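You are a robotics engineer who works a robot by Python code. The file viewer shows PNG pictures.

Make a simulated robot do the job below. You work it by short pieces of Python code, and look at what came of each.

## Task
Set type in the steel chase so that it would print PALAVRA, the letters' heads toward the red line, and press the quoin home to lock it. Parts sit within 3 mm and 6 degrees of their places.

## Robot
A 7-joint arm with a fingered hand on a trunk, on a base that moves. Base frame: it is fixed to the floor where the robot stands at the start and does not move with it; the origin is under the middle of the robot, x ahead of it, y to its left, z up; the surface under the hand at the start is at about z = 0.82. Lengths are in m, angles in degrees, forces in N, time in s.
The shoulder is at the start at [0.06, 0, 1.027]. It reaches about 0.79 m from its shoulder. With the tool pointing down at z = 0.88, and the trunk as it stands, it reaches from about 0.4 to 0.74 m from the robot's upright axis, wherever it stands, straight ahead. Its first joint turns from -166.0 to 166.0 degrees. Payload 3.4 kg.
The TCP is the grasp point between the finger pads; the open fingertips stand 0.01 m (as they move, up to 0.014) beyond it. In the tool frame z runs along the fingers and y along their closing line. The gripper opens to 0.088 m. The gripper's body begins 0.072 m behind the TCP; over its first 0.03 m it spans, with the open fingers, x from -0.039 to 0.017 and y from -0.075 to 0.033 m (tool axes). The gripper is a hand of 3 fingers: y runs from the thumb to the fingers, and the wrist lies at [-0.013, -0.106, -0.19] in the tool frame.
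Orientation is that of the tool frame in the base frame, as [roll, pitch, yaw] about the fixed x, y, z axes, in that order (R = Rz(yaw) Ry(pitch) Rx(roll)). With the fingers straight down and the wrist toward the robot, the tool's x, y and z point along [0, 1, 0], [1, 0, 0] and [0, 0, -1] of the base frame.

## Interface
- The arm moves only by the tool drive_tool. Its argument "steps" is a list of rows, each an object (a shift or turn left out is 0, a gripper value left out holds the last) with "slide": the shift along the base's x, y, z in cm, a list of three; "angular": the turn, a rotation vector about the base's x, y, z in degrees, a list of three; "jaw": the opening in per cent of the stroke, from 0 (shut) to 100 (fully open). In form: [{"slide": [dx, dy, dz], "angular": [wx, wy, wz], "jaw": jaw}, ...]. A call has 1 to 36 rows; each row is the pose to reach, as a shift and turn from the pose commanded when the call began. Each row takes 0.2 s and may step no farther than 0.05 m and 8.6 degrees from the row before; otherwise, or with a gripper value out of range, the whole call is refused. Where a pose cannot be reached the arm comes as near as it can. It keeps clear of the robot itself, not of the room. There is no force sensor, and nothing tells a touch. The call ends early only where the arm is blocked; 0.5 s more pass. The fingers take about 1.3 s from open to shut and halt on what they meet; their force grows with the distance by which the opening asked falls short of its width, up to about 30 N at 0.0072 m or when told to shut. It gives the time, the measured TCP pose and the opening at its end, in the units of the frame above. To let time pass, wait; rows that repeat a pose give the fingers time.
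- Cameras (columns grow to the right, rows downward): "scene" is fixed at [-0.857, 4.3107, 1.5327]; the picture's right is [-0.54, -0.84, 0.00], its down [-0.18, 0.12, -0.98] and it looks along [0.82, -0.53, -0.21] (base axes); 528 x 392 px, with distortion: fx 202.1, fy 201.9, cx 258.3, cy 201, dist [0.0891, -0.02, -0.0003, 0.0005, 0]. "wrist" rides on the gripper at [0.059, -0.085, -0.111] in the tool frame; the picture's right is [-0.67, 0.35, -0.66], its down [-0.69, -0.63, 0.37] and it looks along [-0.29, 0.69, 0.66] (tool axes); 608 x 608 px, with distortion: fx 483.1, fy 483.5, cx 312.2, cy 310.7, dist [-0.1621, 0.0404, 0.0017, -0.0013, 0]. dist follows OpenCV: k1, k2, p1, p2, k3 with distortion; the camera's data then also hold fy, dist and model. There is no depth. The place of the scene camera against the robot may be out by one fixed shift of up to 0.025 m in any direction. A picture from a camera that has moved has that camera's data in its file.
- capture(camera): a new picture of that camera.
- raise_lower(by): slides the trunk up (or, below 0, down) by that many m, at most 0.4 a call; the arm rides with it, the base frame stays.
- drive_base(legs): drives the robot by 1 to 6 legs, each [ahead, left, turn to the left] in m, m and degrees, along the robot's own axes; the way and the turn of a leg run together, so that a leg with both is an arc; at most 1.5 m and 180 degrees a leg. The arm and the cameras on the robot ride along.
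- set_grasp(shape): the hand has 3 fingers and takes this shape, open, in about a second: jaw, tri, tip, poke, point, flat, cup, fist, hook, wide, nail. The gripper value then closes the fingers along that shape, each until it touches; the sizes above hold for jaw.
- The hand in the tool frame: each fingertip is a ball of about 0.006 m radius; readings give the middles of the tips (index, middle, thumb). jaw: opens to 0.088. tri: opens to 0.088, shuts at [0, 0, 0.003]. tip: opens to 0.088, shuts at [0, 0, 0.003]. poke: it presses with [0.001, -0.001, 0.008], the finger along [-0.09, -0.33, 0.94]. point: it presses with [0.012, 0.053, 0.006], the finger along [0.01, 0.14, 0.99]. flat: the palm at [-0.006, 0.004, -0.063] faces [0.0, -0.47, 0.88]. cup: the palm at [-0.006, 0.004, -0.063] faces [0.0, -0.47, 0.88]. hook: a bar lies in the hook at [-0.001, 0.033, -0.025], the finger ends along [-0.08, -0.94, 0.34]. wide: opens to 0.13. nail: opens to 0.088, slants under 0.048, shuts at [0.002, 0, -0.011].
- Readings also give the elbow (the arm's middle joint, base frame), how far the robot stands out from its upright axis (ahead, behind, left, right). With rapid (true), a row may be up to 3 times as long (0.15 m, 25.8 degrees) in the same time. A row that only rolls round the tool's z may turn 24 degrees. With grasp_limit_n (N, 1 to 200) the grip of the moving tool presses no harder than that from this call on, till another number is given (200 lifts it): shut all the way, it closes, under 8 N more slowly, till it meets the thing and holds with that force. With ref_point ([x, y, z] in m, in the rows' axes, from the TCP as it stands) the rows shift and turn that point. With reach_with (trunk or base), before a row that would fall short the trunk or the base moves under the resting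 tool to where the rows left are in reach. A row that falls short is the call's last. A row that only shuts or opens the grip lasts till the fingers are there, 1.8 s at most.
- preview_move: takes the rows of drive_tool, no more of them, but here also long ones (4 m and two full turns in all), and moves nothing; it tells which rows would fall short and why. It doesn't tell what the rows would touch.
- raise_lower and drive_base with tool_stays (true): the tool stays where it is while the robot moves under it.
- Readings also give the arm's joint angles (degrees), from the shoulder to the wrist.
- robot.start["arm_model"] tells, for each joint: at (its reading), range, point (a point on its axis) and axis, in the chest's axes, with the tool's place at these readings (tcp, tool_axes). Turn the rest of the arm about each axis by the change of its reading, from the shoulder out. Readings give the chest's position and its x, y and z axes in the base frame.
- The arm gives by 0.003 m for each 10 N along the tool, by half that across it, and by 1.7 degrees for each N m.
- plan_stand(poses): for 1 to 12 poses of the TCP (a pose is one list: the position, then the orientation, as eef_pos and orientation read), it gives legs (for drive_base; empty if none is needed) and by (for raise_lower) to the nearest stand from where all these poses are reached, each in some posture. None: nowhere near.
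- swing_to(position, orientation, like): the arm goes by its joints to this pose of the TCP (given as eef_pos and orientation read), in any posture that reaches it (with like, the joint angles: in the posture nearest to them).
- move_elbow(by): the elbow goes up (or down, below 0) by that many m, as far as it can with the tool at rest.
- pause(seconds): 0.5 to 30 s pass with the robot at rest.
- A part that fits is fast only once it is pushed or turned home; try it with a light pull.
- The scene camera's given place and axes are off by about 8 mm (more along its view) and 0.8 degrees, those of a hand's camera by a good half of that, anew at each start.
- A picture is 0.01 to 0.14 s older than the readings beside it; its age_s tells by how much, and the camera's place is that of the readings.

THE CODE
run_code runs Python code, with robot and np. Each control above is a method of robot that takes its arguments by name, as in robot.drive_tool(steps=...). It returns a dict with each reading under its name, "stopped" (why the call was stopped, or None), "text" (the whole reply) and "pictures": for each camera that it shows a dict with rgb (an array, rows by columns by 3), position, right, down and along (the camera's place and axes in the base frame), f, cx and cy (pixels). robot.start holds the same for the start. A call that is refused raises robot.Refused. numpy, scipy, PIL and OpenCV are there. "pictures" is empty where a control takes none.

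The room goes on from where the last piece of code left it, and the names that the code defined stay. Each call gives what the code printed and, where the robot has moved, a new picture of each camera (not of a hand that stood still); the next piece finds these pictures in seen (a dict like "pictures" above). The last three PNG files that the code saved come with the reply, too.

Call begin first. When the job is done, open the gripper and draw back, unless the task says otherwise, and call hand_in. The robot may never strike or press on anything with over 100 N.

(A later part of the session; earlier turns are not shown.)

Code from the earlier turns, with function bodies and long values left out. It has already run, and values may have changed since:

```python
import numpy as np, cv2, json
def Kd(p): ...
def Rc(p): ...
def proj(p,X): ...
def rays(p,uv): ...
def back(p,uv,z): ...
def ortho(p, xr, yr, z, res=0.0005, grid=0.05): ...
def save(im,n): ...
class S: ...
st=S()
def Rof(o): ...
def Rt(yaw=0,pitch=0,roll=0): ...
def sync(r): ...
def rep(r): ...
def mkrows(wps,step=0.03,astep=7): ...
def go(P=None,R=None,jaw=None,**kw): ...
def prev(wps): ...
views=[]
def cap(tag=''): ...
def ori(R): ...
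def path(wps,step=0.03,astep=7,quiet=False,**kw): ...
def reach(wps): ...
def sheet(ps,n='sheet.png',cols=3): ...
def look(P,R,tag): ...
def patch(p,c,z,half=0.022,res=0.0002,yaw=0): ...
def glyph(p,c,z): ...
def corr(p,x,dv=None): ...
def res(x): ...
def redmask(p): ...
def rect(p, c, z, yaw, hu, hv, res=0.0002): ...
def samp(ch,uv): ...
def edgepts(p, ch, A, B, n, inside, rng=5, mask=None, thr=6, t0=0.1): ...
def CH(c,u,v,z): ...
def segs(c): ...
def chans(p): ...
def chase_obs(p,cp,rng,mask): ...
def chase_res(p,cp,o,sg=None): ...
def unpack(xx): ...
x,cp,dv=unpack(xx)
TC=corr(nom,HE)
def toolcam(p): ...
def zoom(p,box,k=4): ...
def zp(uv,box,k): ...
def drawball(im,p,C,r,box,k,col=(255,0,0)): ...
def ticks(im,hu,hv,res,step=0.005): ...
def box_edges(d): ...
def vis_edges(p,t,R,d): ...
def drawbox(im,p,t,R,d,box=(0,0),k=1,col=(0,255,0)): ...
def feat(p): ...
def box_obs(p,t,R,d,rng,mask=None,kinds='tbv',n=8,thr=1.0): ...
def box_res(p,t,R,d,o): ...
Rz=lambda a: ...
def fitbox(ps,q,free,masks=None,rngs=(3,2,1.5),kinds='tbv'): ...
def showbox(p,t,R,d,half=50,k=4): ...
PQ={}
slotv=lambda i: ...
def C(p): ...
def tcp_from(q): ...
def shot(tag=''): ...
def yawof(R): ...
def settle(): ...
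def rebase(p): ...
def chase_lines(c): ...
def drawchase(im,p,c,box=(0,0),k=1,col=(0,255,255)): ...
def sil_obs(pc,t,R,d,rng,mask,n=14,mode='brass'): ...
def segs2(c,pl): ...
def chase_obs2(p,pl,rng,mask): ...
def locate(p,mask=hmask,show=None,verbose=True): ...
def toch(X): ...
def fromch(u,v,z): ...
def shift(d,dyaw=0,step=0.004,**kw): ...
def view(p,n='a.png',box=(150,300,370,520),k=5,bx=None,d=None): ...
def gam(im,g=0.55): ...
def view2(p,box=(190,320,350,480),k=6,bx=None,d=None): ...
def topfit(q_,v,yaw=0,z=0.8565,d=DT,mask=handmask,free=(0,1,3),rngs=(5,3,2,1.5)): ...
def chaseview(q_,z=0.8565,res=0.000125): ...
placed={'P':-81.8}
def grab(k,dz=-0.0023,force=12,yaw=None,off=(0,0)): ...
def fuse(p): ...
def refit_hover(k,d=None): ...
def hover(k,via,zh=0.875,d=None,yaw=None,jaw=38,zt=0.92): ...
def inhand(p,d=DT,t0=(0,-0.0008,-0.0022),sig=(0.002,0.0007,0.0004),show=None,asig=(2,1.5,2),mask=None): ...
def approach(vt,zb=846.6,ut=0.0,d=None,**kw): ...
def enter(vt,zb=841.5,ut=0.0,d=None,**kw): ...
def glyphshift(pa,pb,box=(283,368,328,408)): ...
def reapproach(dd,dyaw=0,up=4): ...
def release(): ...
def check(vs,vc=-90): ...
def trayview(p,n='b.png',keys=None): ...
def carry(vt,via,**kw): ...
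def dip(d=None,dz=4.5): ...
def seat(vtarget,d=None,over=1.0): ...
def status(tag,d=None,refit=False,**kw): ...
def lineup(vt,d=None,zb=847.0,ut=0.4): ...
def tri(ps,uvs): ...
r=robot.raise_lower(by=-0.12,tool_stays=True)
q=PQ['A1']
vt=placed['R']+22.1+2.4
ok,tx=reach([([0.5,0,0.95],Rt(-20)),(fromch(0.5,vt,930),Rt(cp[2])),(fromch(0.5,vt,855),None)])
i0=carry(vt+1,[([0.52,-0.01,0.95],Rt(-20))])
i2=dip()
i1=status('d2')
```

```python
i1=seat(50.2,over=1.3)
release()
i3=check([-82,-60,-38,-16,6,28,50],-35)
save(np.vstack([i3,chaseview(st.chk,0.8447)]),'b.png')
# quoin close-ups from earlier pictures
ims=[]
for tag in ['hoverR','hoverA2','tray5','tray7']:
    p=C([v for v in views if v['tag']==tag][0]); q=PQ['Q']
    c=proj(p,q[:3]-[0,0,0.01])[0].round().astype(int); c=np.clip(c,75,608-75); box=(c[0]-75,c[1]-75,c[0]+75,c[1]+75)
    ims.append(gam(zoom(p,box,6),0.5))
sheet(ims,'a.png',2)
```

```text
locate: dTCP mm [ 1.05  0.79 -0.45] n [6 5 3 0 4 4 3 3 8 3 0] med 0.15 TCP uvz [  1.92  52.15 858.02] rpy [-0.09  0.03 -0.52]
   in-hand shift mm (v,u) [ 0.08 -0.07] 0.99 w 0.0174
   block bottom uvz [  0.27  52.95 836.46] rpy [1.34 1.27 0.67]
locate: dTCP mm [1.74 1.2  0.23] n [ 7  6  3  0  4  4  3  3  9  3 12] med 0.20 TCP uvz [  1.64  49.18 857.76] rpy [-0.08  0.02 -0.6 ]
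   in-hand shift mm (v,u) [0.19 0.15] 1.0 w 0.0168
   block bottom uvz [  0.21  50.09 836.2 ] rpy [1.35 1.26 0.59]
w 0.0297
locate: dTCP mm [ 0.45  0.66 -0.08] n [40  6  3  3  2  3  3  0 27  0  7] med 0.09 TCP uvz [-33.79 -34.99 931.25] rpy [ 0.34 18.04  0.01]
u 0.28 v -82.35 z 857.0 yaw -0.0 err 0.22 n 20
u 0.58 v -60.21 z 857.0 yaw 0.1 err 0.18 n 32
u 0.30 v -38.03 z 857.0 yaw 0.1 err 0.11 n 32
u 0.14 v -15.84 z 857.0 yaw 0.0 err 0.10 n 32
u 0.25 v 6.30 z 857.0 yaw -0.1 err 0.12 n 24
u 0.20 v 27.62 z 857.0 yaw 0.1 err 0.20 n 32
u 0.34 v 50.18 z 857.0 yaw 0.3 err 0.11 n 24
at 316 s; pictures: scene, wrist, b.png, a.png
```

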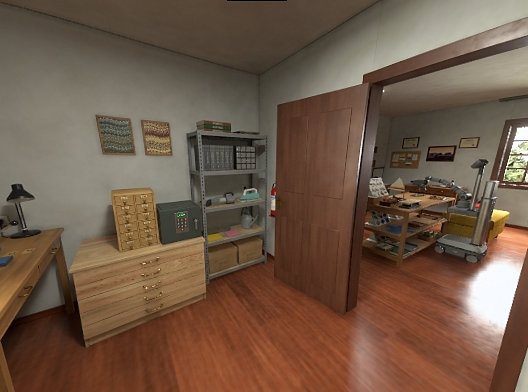

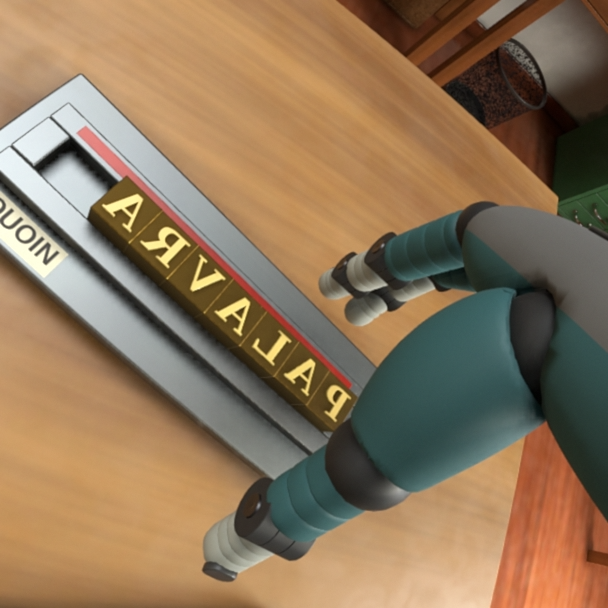

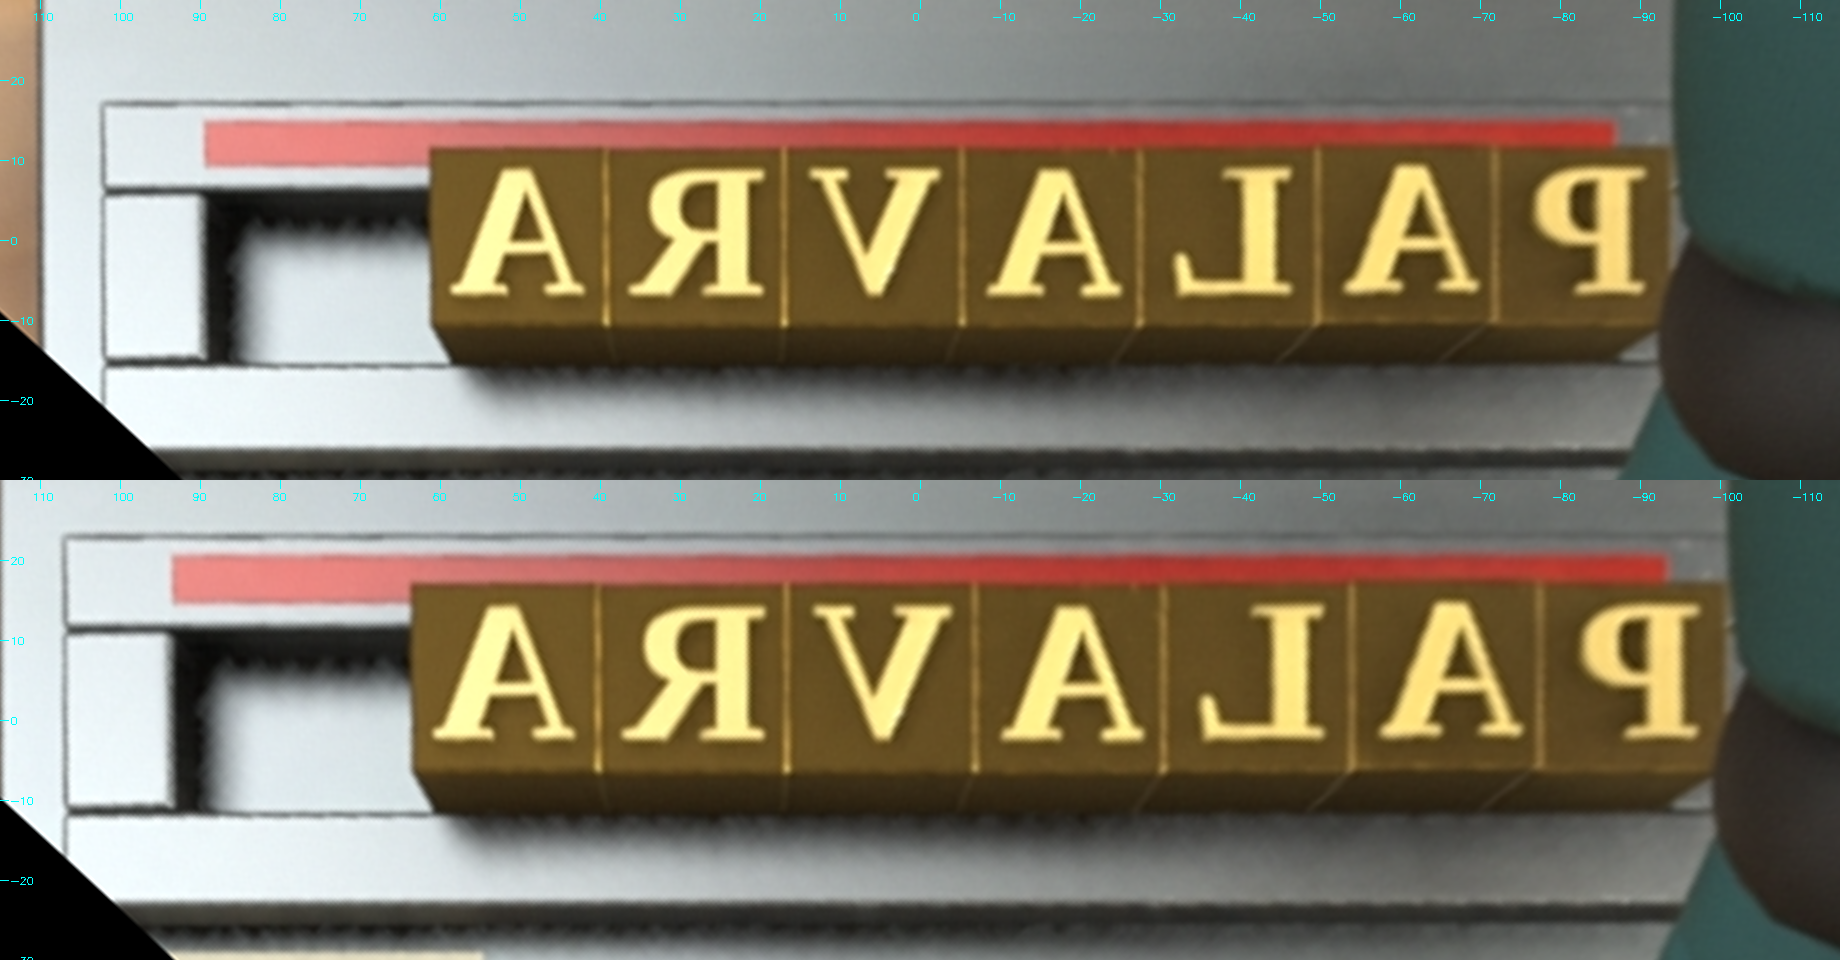

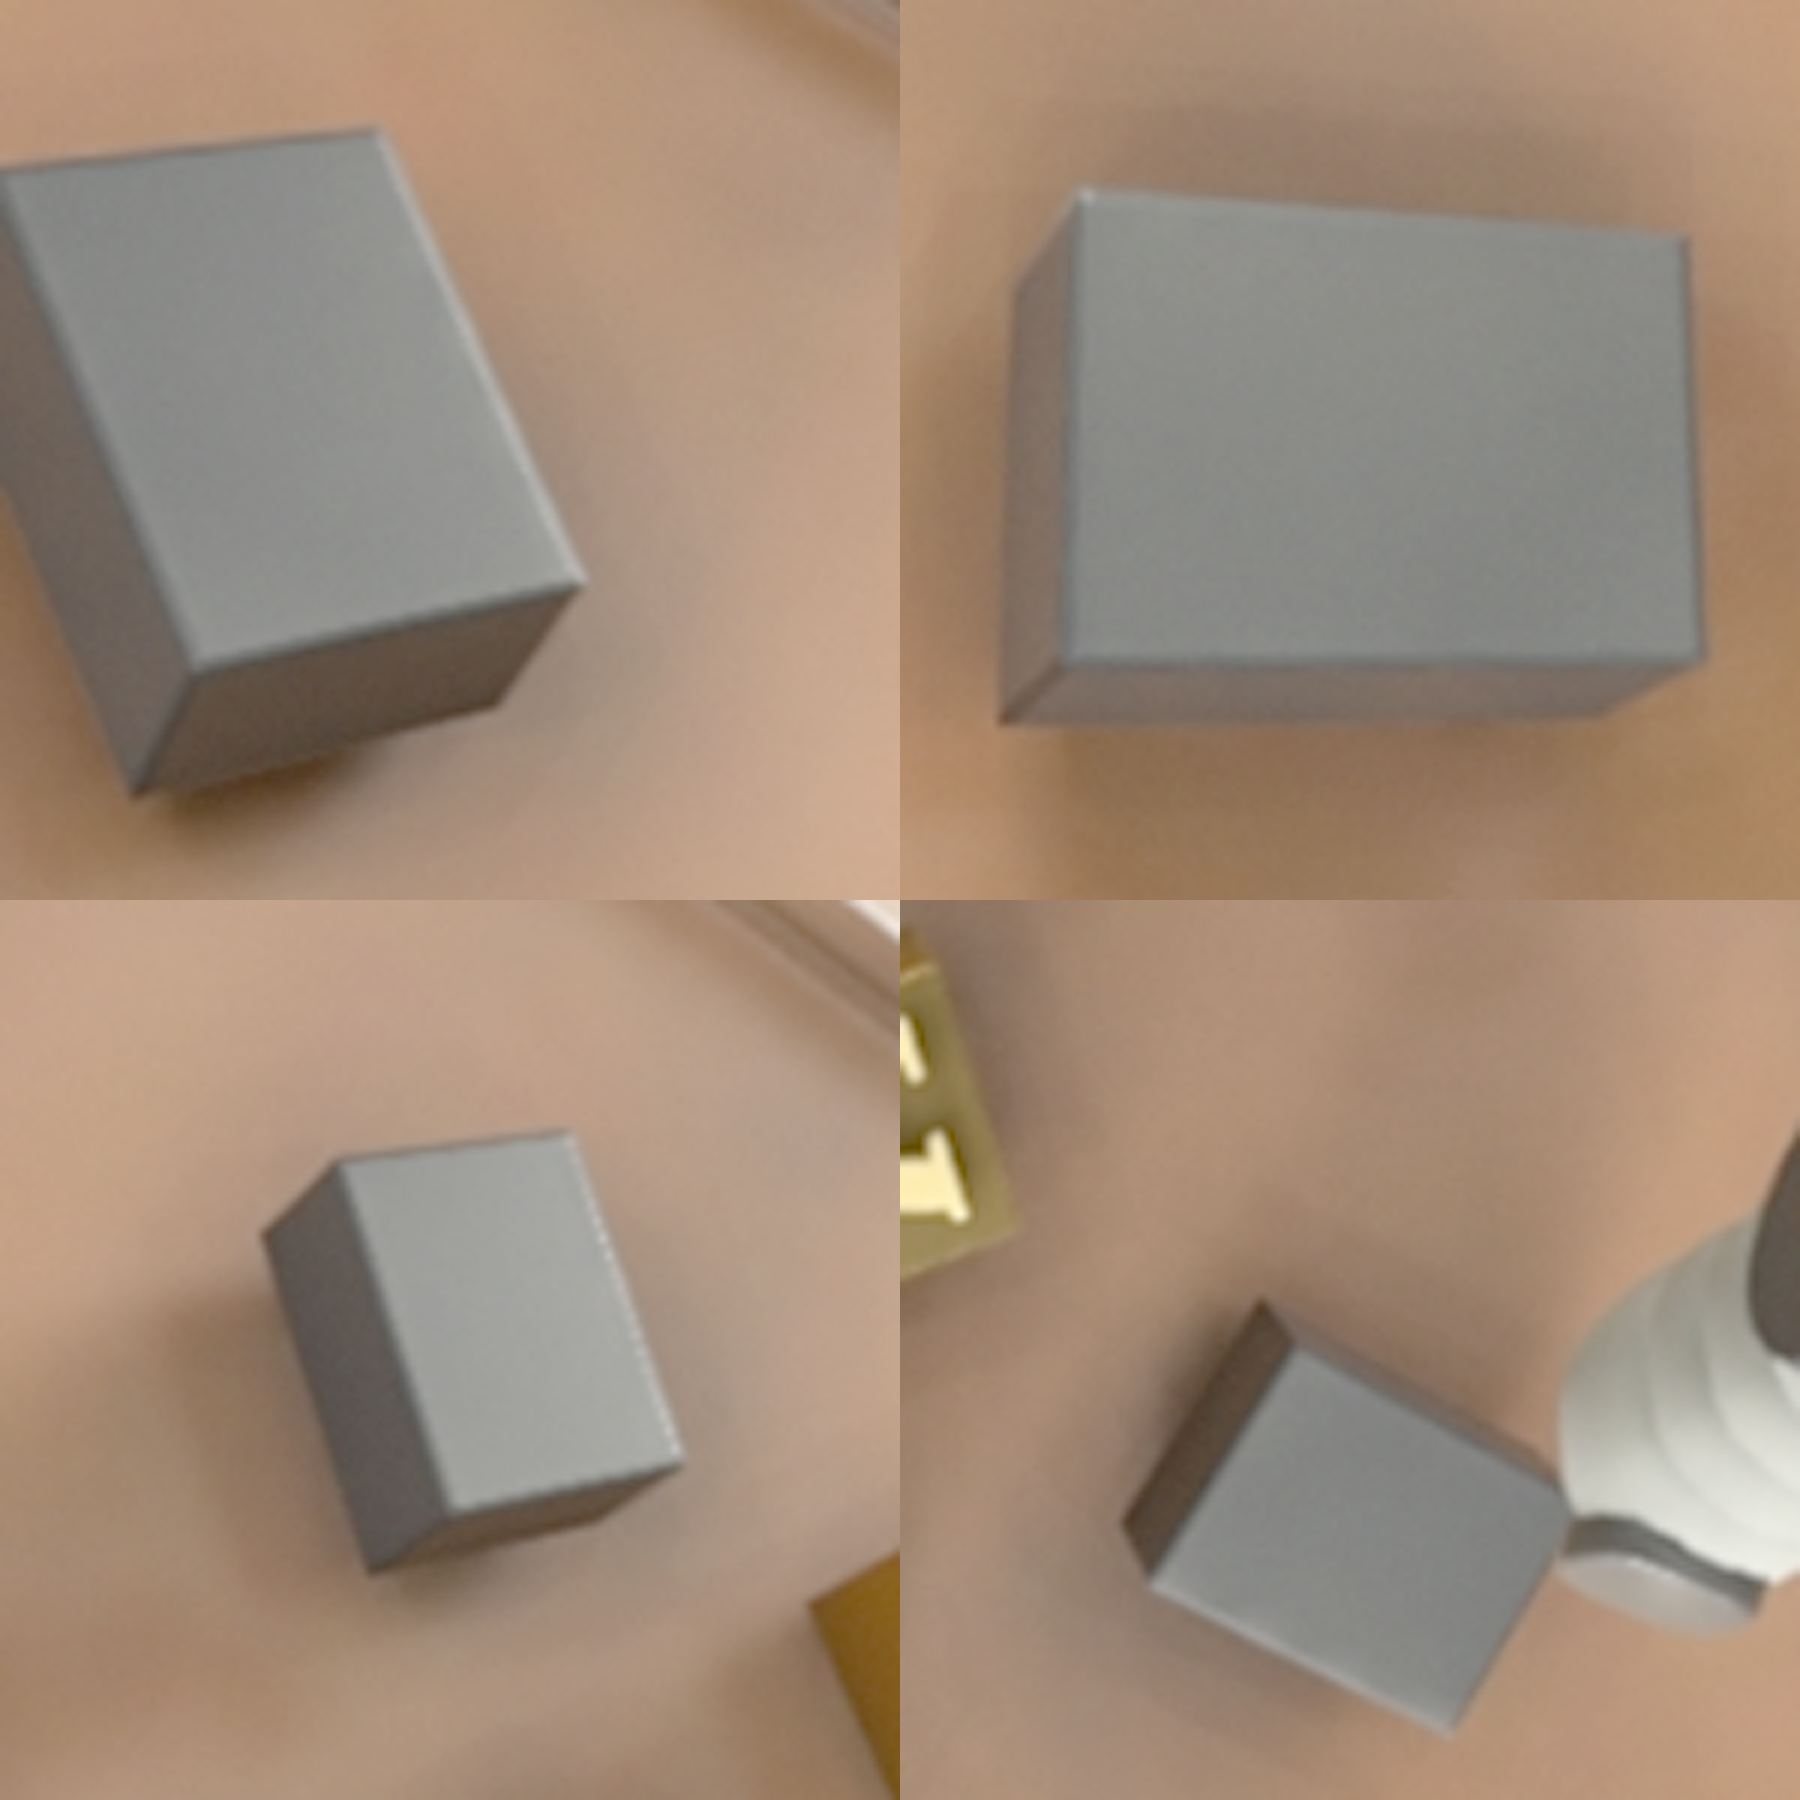

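```python
placed['A1']=50.2
go([0.54,0.0,0.96],Rt(-50,0),quiet=True,step=0.02,astep=4)
q=PQ['Q']
P=[0.44,0.0,0.905]; R=Rt(-115,-25)
ok,tx=reach([([0.46,0,0.95],Rt(-100,0)),(P,R)]); print(tx)
if ok:
    go([0.46,0,0.95],Rt(-100,0),38,quiet=True,step=0.02,astep=4); go(P,R,step=0.01,astep=3)
    p=shot('Qlow'); c=proj(p,q[:3]-[0,0,0.01])[0].round().astype(int); print(c); c=np.clip(c,50,558); box=(c[0]-50,c[1]-50,c[0]+50,c[1]+50)
    im=gam(zoom(p,box,9),0.55); im2=im.copy(); drawbox(im2,p,q[:3],Rz(q[3]),q[4:],box,9); sheet([im,im2],'a.png',2)
```

```text
every row is in reach
fingertips at the last pose, as now bent (base frame): [[0.429, -0.045, 0.924], [0.414, -0.04, 0.924], [0.46, 0.04, 0.883]]
t 324.6 pos [0.4403, -0.0008, 0.9057] ori [155.1, 0.0, -25.1] w 0.0339 stopped None q [-20.0, 32.6, 0.4, 77.5, -43.5, 115.3, 133.2]
   err mm [ 0.3 -0.8  0.7] deg [ 0.09 -0.04 -0.1 ]
[169 283]
at 325 s; pictures: scene, wrist, a.png
```

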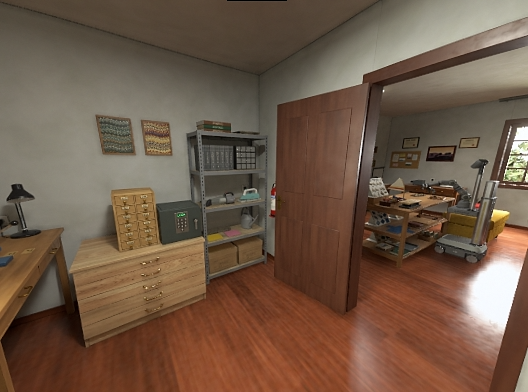

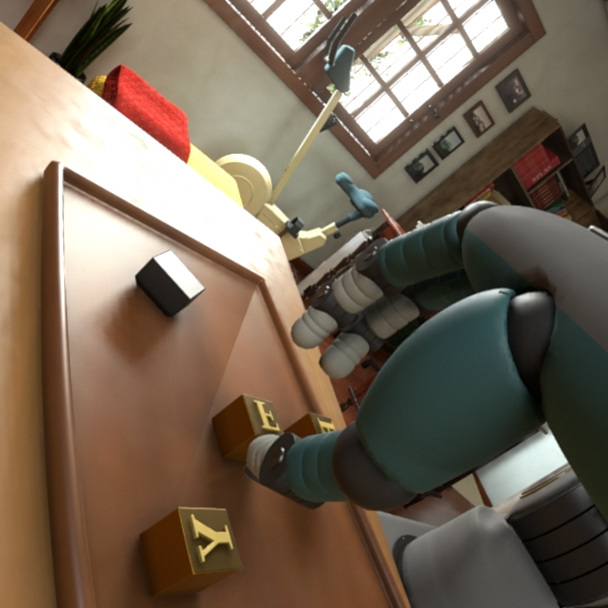

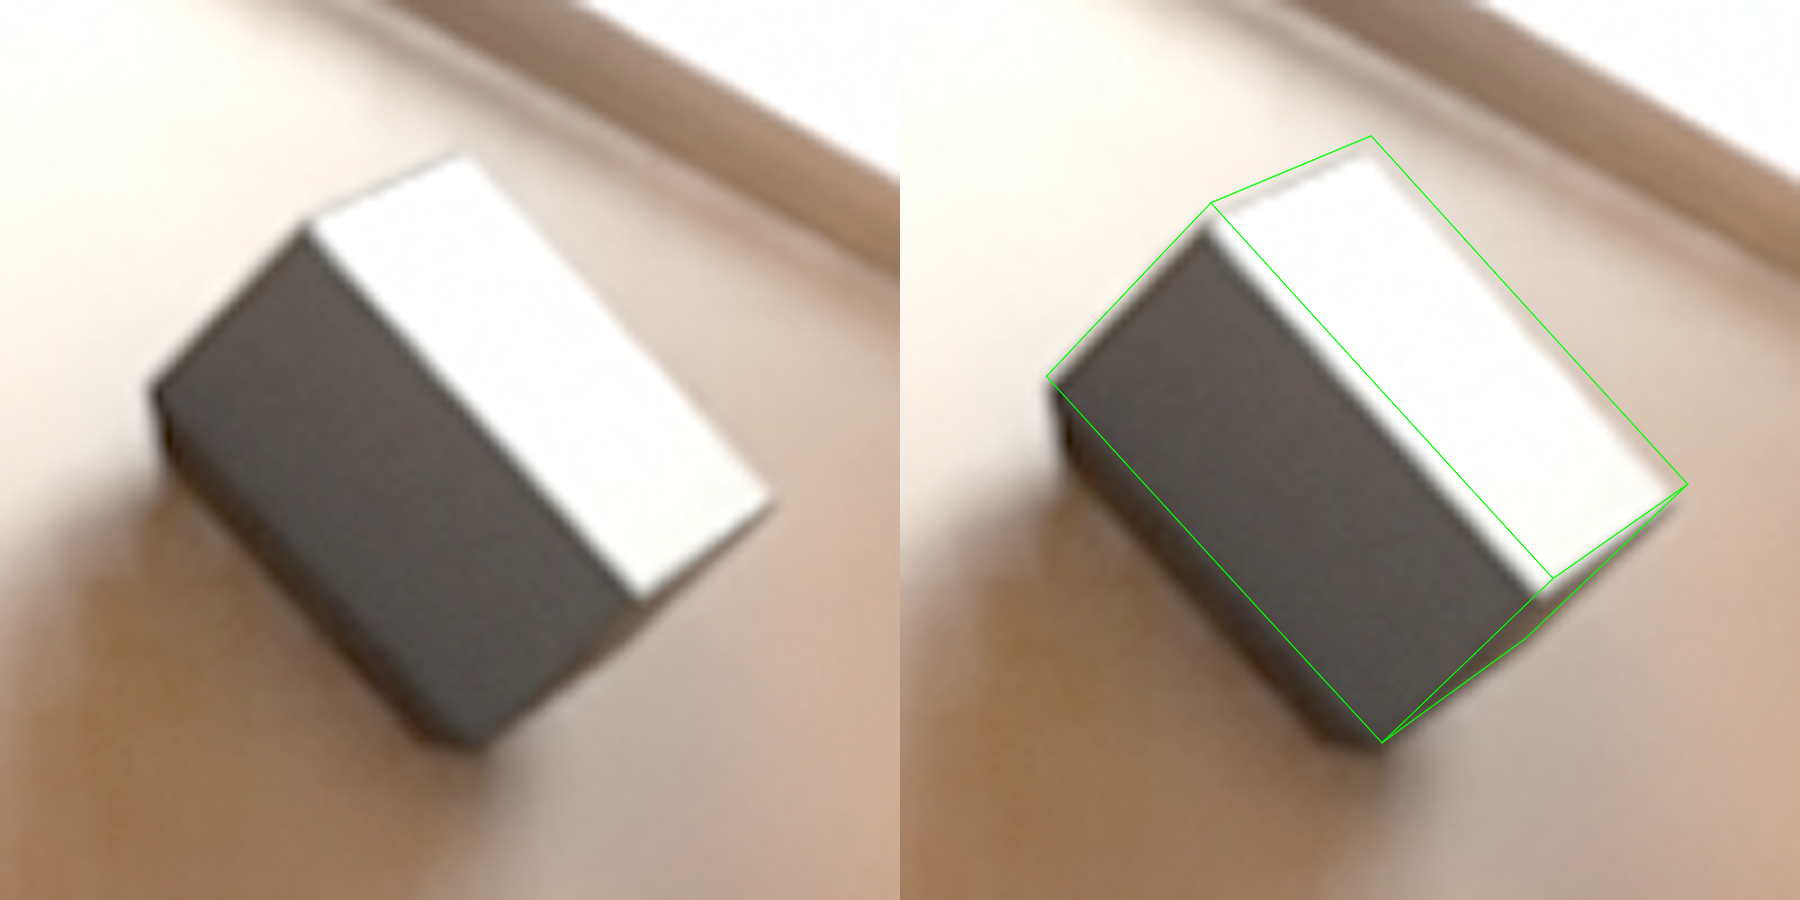

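```python
go([0.46,-0.02,0.95],Rt(-100,0),quiet=True,step=0.015,astep=3)
q=PQ['Q']; DQ=np.array([0.022,0.0297,0.016])
ok,tx=reach([([0.50,-0.09,0.96],Rt(-20)),([q[0],q[1],0.92],Rt(q[3])),([q[0],q[1],0.846],None)]); print(tx); assert ok
hover('Q',[([0.50,-0.09,0.96],Rt(-20))],zh=0.872,d=DQ);
```

```text
every row is in reach
fingertips at the last pose, as now bent (base frame): [[0.441, -0.105, 0.843], [0.453, -0.115, 0.843], [0.42, -0.148, 0.844]]
t 337.8 pos [0.4356, -0.1285, 0.8723] ori [179.9, -0.1, 145.0] w 0.0339 stopped None q [17.8, 14.3, -19.0, 99.2, 43.8, 74.0, -106.5]
   err mm [ 2.5 -1.4  0.3] deg [ 0.14  0.02 -0.2 ]
TCP [ 0.4351 -0.1286  0.8719] [ 0.0965 -0.0615 54.9305] fit-model mm [-1.   -0.99] yaw -0.09 0.23 54
at 338 s; pictures: scene, wrist, a.png
```

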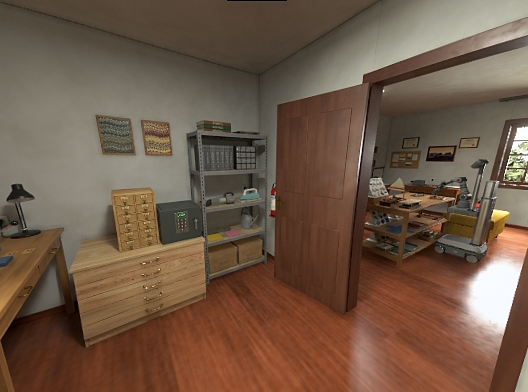

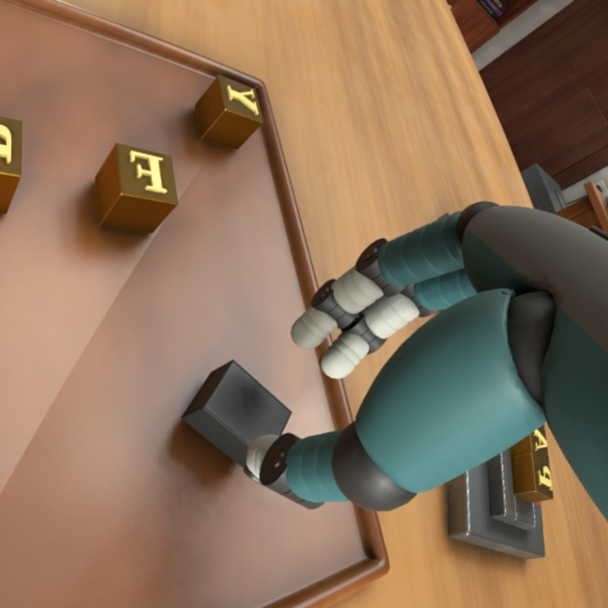

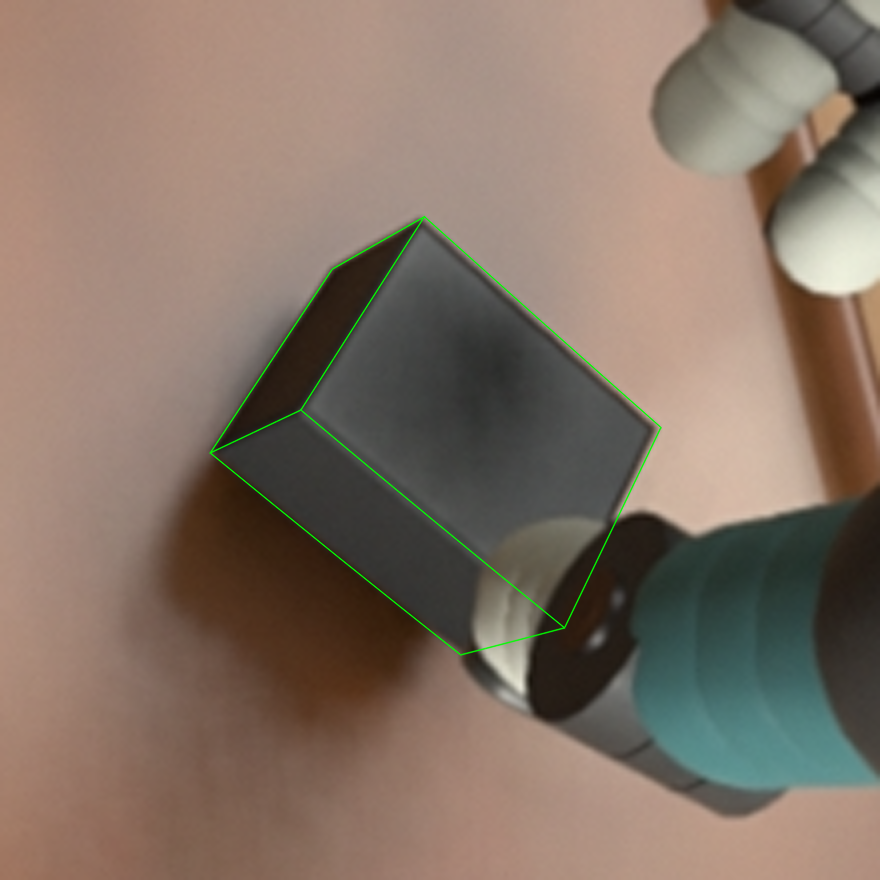

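```python
pa,pb,pc=grab('Q',dz=-0.002)
assert 0.014<st.r['grip_width']<0.023
go(np.r_[st.pos[:2],0.95],step=0.015,quiet=True)
go([0.53,0.02,0.95],Rt(10),quiet=True,step=0.02,astep=4); go([0.55,0.04,0.93],Rt(cp[2]),quiet=True,step=0.02,astep=4)
p=shot('Qwood'); bq=inhand(p,DQ,t0=(0,-0.0008,-0.002))
box=(190,320,370,500); im=gam(zoom(p,box,5),0.6); im2=im.copy(); drawbox(im2,TC,bq[0],bq[1],DQ,box,5); sheet([im,im2],'b.png',2); pq=p
```

```text
t 339.6 pos [0.4312, -0.1274, 0.8468] ori [179.9, -0.1, 145.5] w 0.0339 stopped None q [18.3, 15.8, -18.6, 102.4, 45.1, 71.0, -110.4]
   err mm [ 0.5 -1.6  0.9] deg [0.14 0.03 0.08]
TCP [ 0.4329 -0.128   0.8464]
t 341.0 pos [0.4309, -0.1271, 0.8464] ori [179.9, -0.1, 145.5] w 0.0188 stopped None q [18.3, 15.7, -18.6, 102.6, 45.1, 70.9, -110.4]
   err mm [ 0.2 -1.3  0.5] deg [0.14 0.03 0.08]
[[0.0085, 0.0142, 0.0024], [-0.0064, 0.015, 0.003], [0.0002, -0.0153, 0.0027]]
t 342.8 pos [0.4329, -0.1273, 0.8952] ori [179.8, 0.0, 145.3] w 0.0178 stopped None q [18.0, 12.5, -18.8, 97.2, 42.4, 76.9, -104.1]
   err mm [ 2.2 -1.5 -0.7] deg [ 0.16 -0.11 -0.12]
[[0.0073, 0.0125, 0.0037], [-0.0072, 0.0148, 0.0032], [-0.0004, -0.0155, 0.001]]
inhand top mm [-1.44 -0.38  0.15] rot(tool) deg [ 0.46  0.15 -0.26] bottom [-1.4  -0.5  16.14] n 64 med 0.28
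at 349 s; pictures: scene, wrist, a.png, b.png
```

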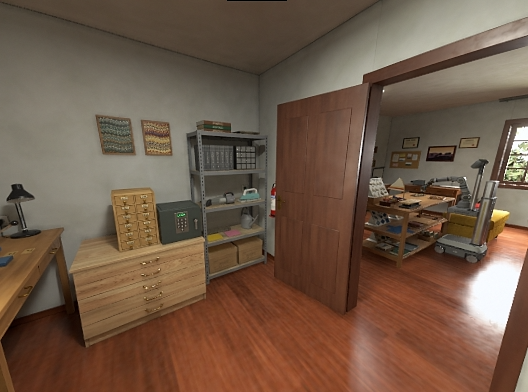

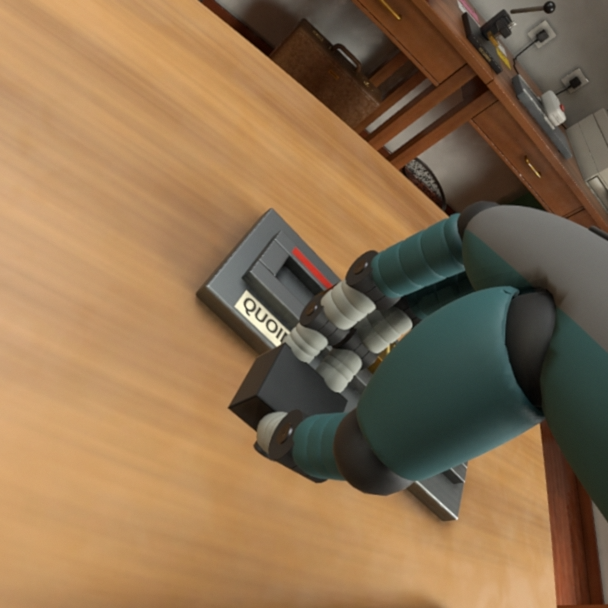

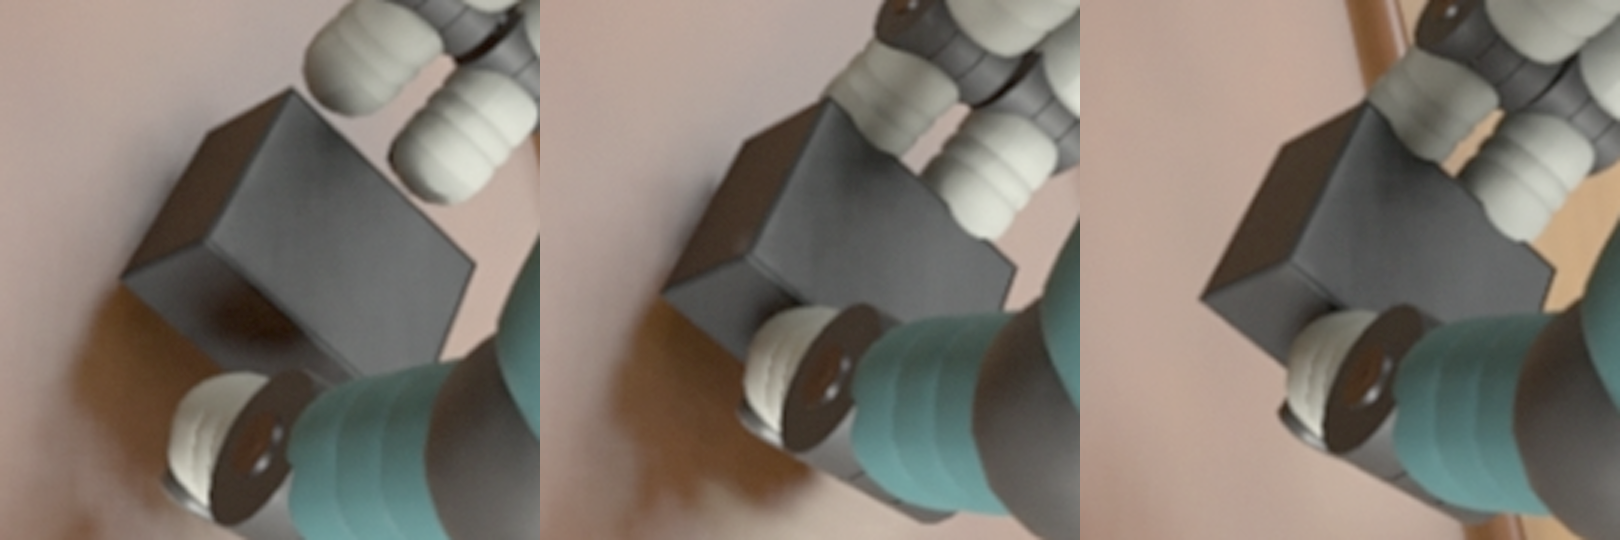

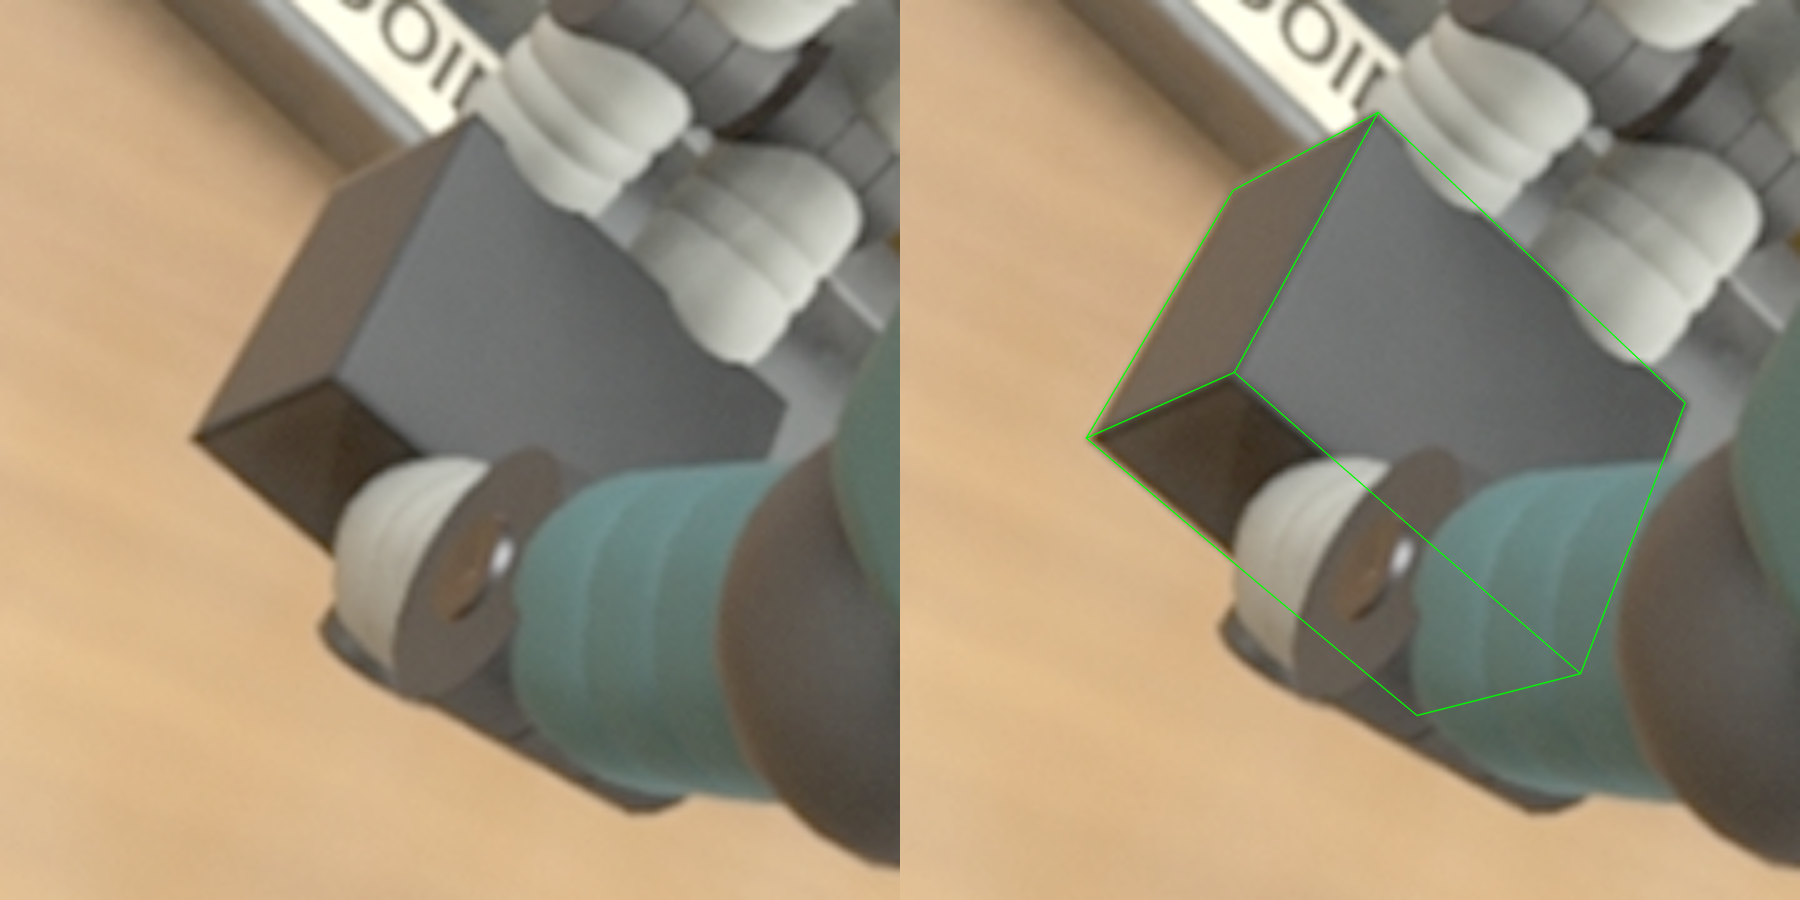

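```python
ray=bq[0]+[0,0,0.008]-TC['position']; ray/=ray[2]
st.bx=(bq[0]+ray*(-0.001-bq[0][2]),bq[1]); st.ref=pq; print(st.bx[0])
_gs=glyphshift
def glyphshift(pa,pb): return _gs(pa,pb,(244,386,272,410))
go(fromch(0.5,78,930),Rt(cp[2]),quiet=True,step=0.02,astep=4)
go(fromch(0.5,78,884),step=0.008)
i0=status('Qover',DQ)
i1=lineup(77.1,DQ,zb=850.5)
sheet([i0,i1],'a.png',2)
```

```text
[-0.0009 -0.0012 -0.001 ]
t 353.3 pos [0.6743, -0.0063, 0.8848] ori [180.0, -0.1, 73.3] w 0.017 stopped None q [-5.1, 40.6, -7.3, 57.3, -7.9, 47.0, 21.3]
   err mm [ 1.5 -0.1  0.8] deg [ 0.1  -0.03  0.18]
locate: dTCP mm [0.71 0.17 0.26] n [ 2  1  3  0  4  4  3  3 12  2  0] med 0.10 TCP uvz [  1.59  77.64 884.63] rpy [ 0.11 -0.01  0.23]
   in-hand shift mm (v,u) [-0.46  0.19] 0.98 w 0.017
   block bottom uvz [  1.7   75.12 867.23] rpy [0.26 0.45 0.5 ]
locate: dTCP mm [2.11 1.08 0.08] n [ 0  0  3  0  4  4  3  3 10  3  0] med 0.13 TCP uvz [  0.39  80.21 868.39] rpy [ 0.08  0.04 -0.21]
   in-hand shift mm (v,u) [-0.46  0.19] 0.96 w 0.017
   block bottom uvz [  0.48  77.69 850.99] rpy [0.23 0.5  0.06]
at 355 s; pictures: scene, wrist, a.png
```

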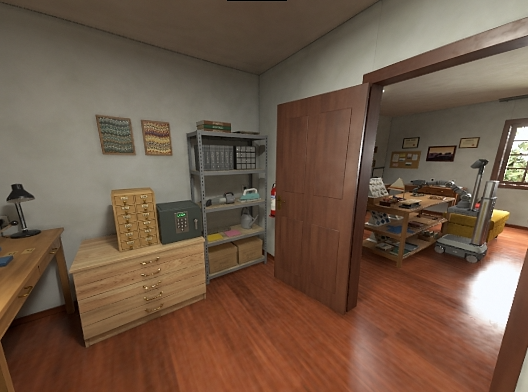

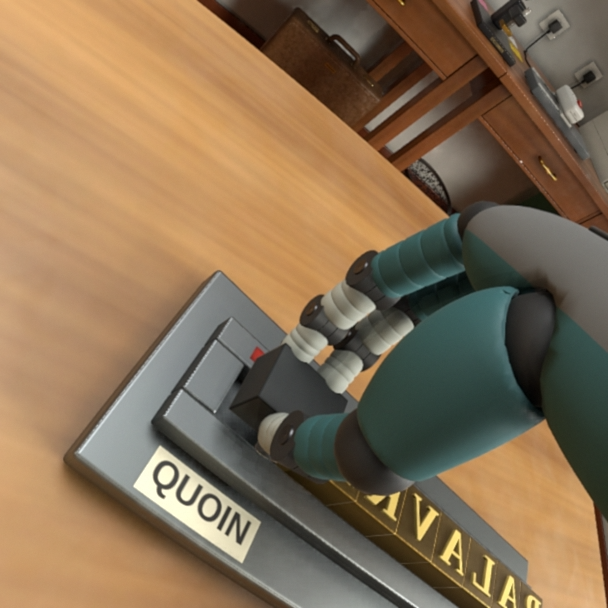

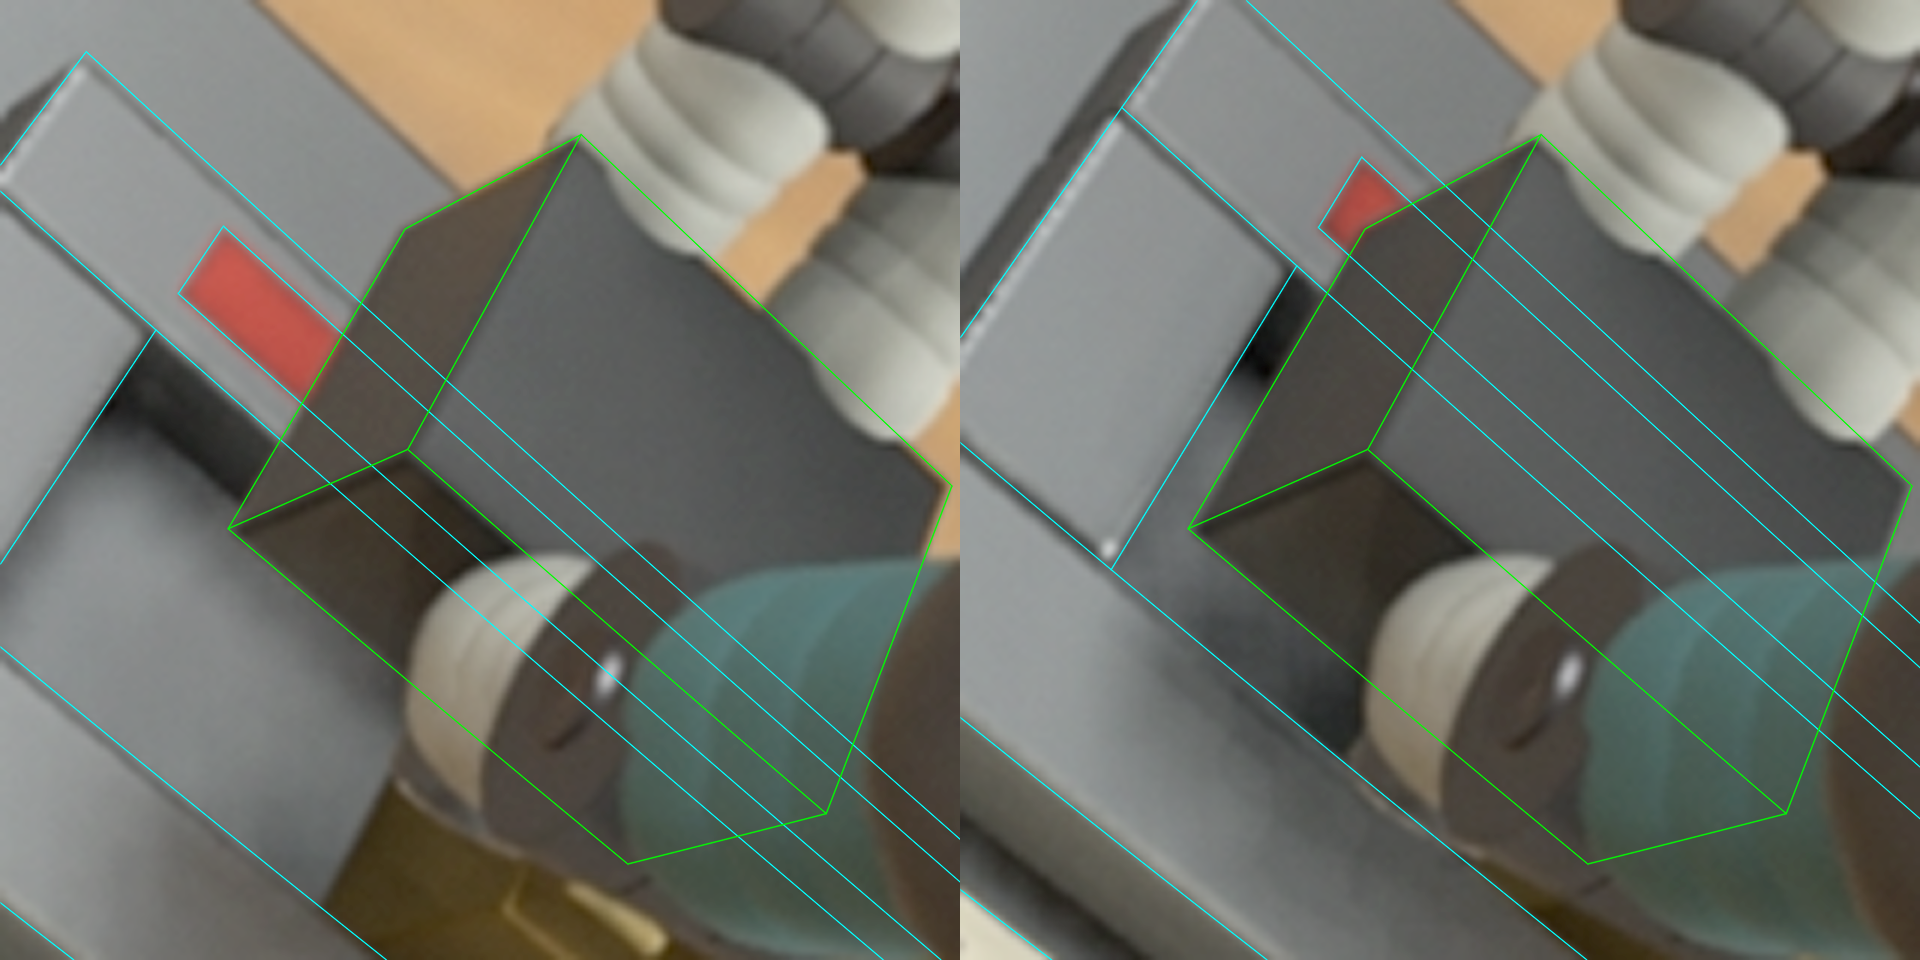

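```python
shift([0,-0.4,-4.0],step=0.001,quiet=True); i0=status('Q1',DQ)
shift([0,0,-2.5],step=0.0008,quiet=True); i1=status('Q2',DQ)
sheet([i0,i1],'a.png',2)
```

```text
locate: dTCP mm [1.62 1.91 0.88] n [1 0 3 0 4 4 3 3 9 3 0] med 0.12 TCP uvz [  0.6   79.53 864.33] rpy [ 0.12  0.1  -0.2 ]
   in-hand shift mm (v,u) [-0.46  0.19] 0.95 w 0.017
   block bottom uvz [  0.68  77.02 846.93] rpy [0.26 0.55 0.07]
locate: dTCP mm [ 1.54 -0.15  0.38] n [1 0 3 0 4 4 3 3 9 2 0] med 0.13 TCP uvz [  1.11  79.98 861.94] rpy [ 0.08  0.02 -0.21]
   in-hand shift mm (v,u) [-0.5   0.12] 0.96 w 0.017
   block bottom uvz [  1.14  77.42 844.54] rpy [0.23 0.47 0.05]
at 358 s; pictures: scene, wrist, a.png
```

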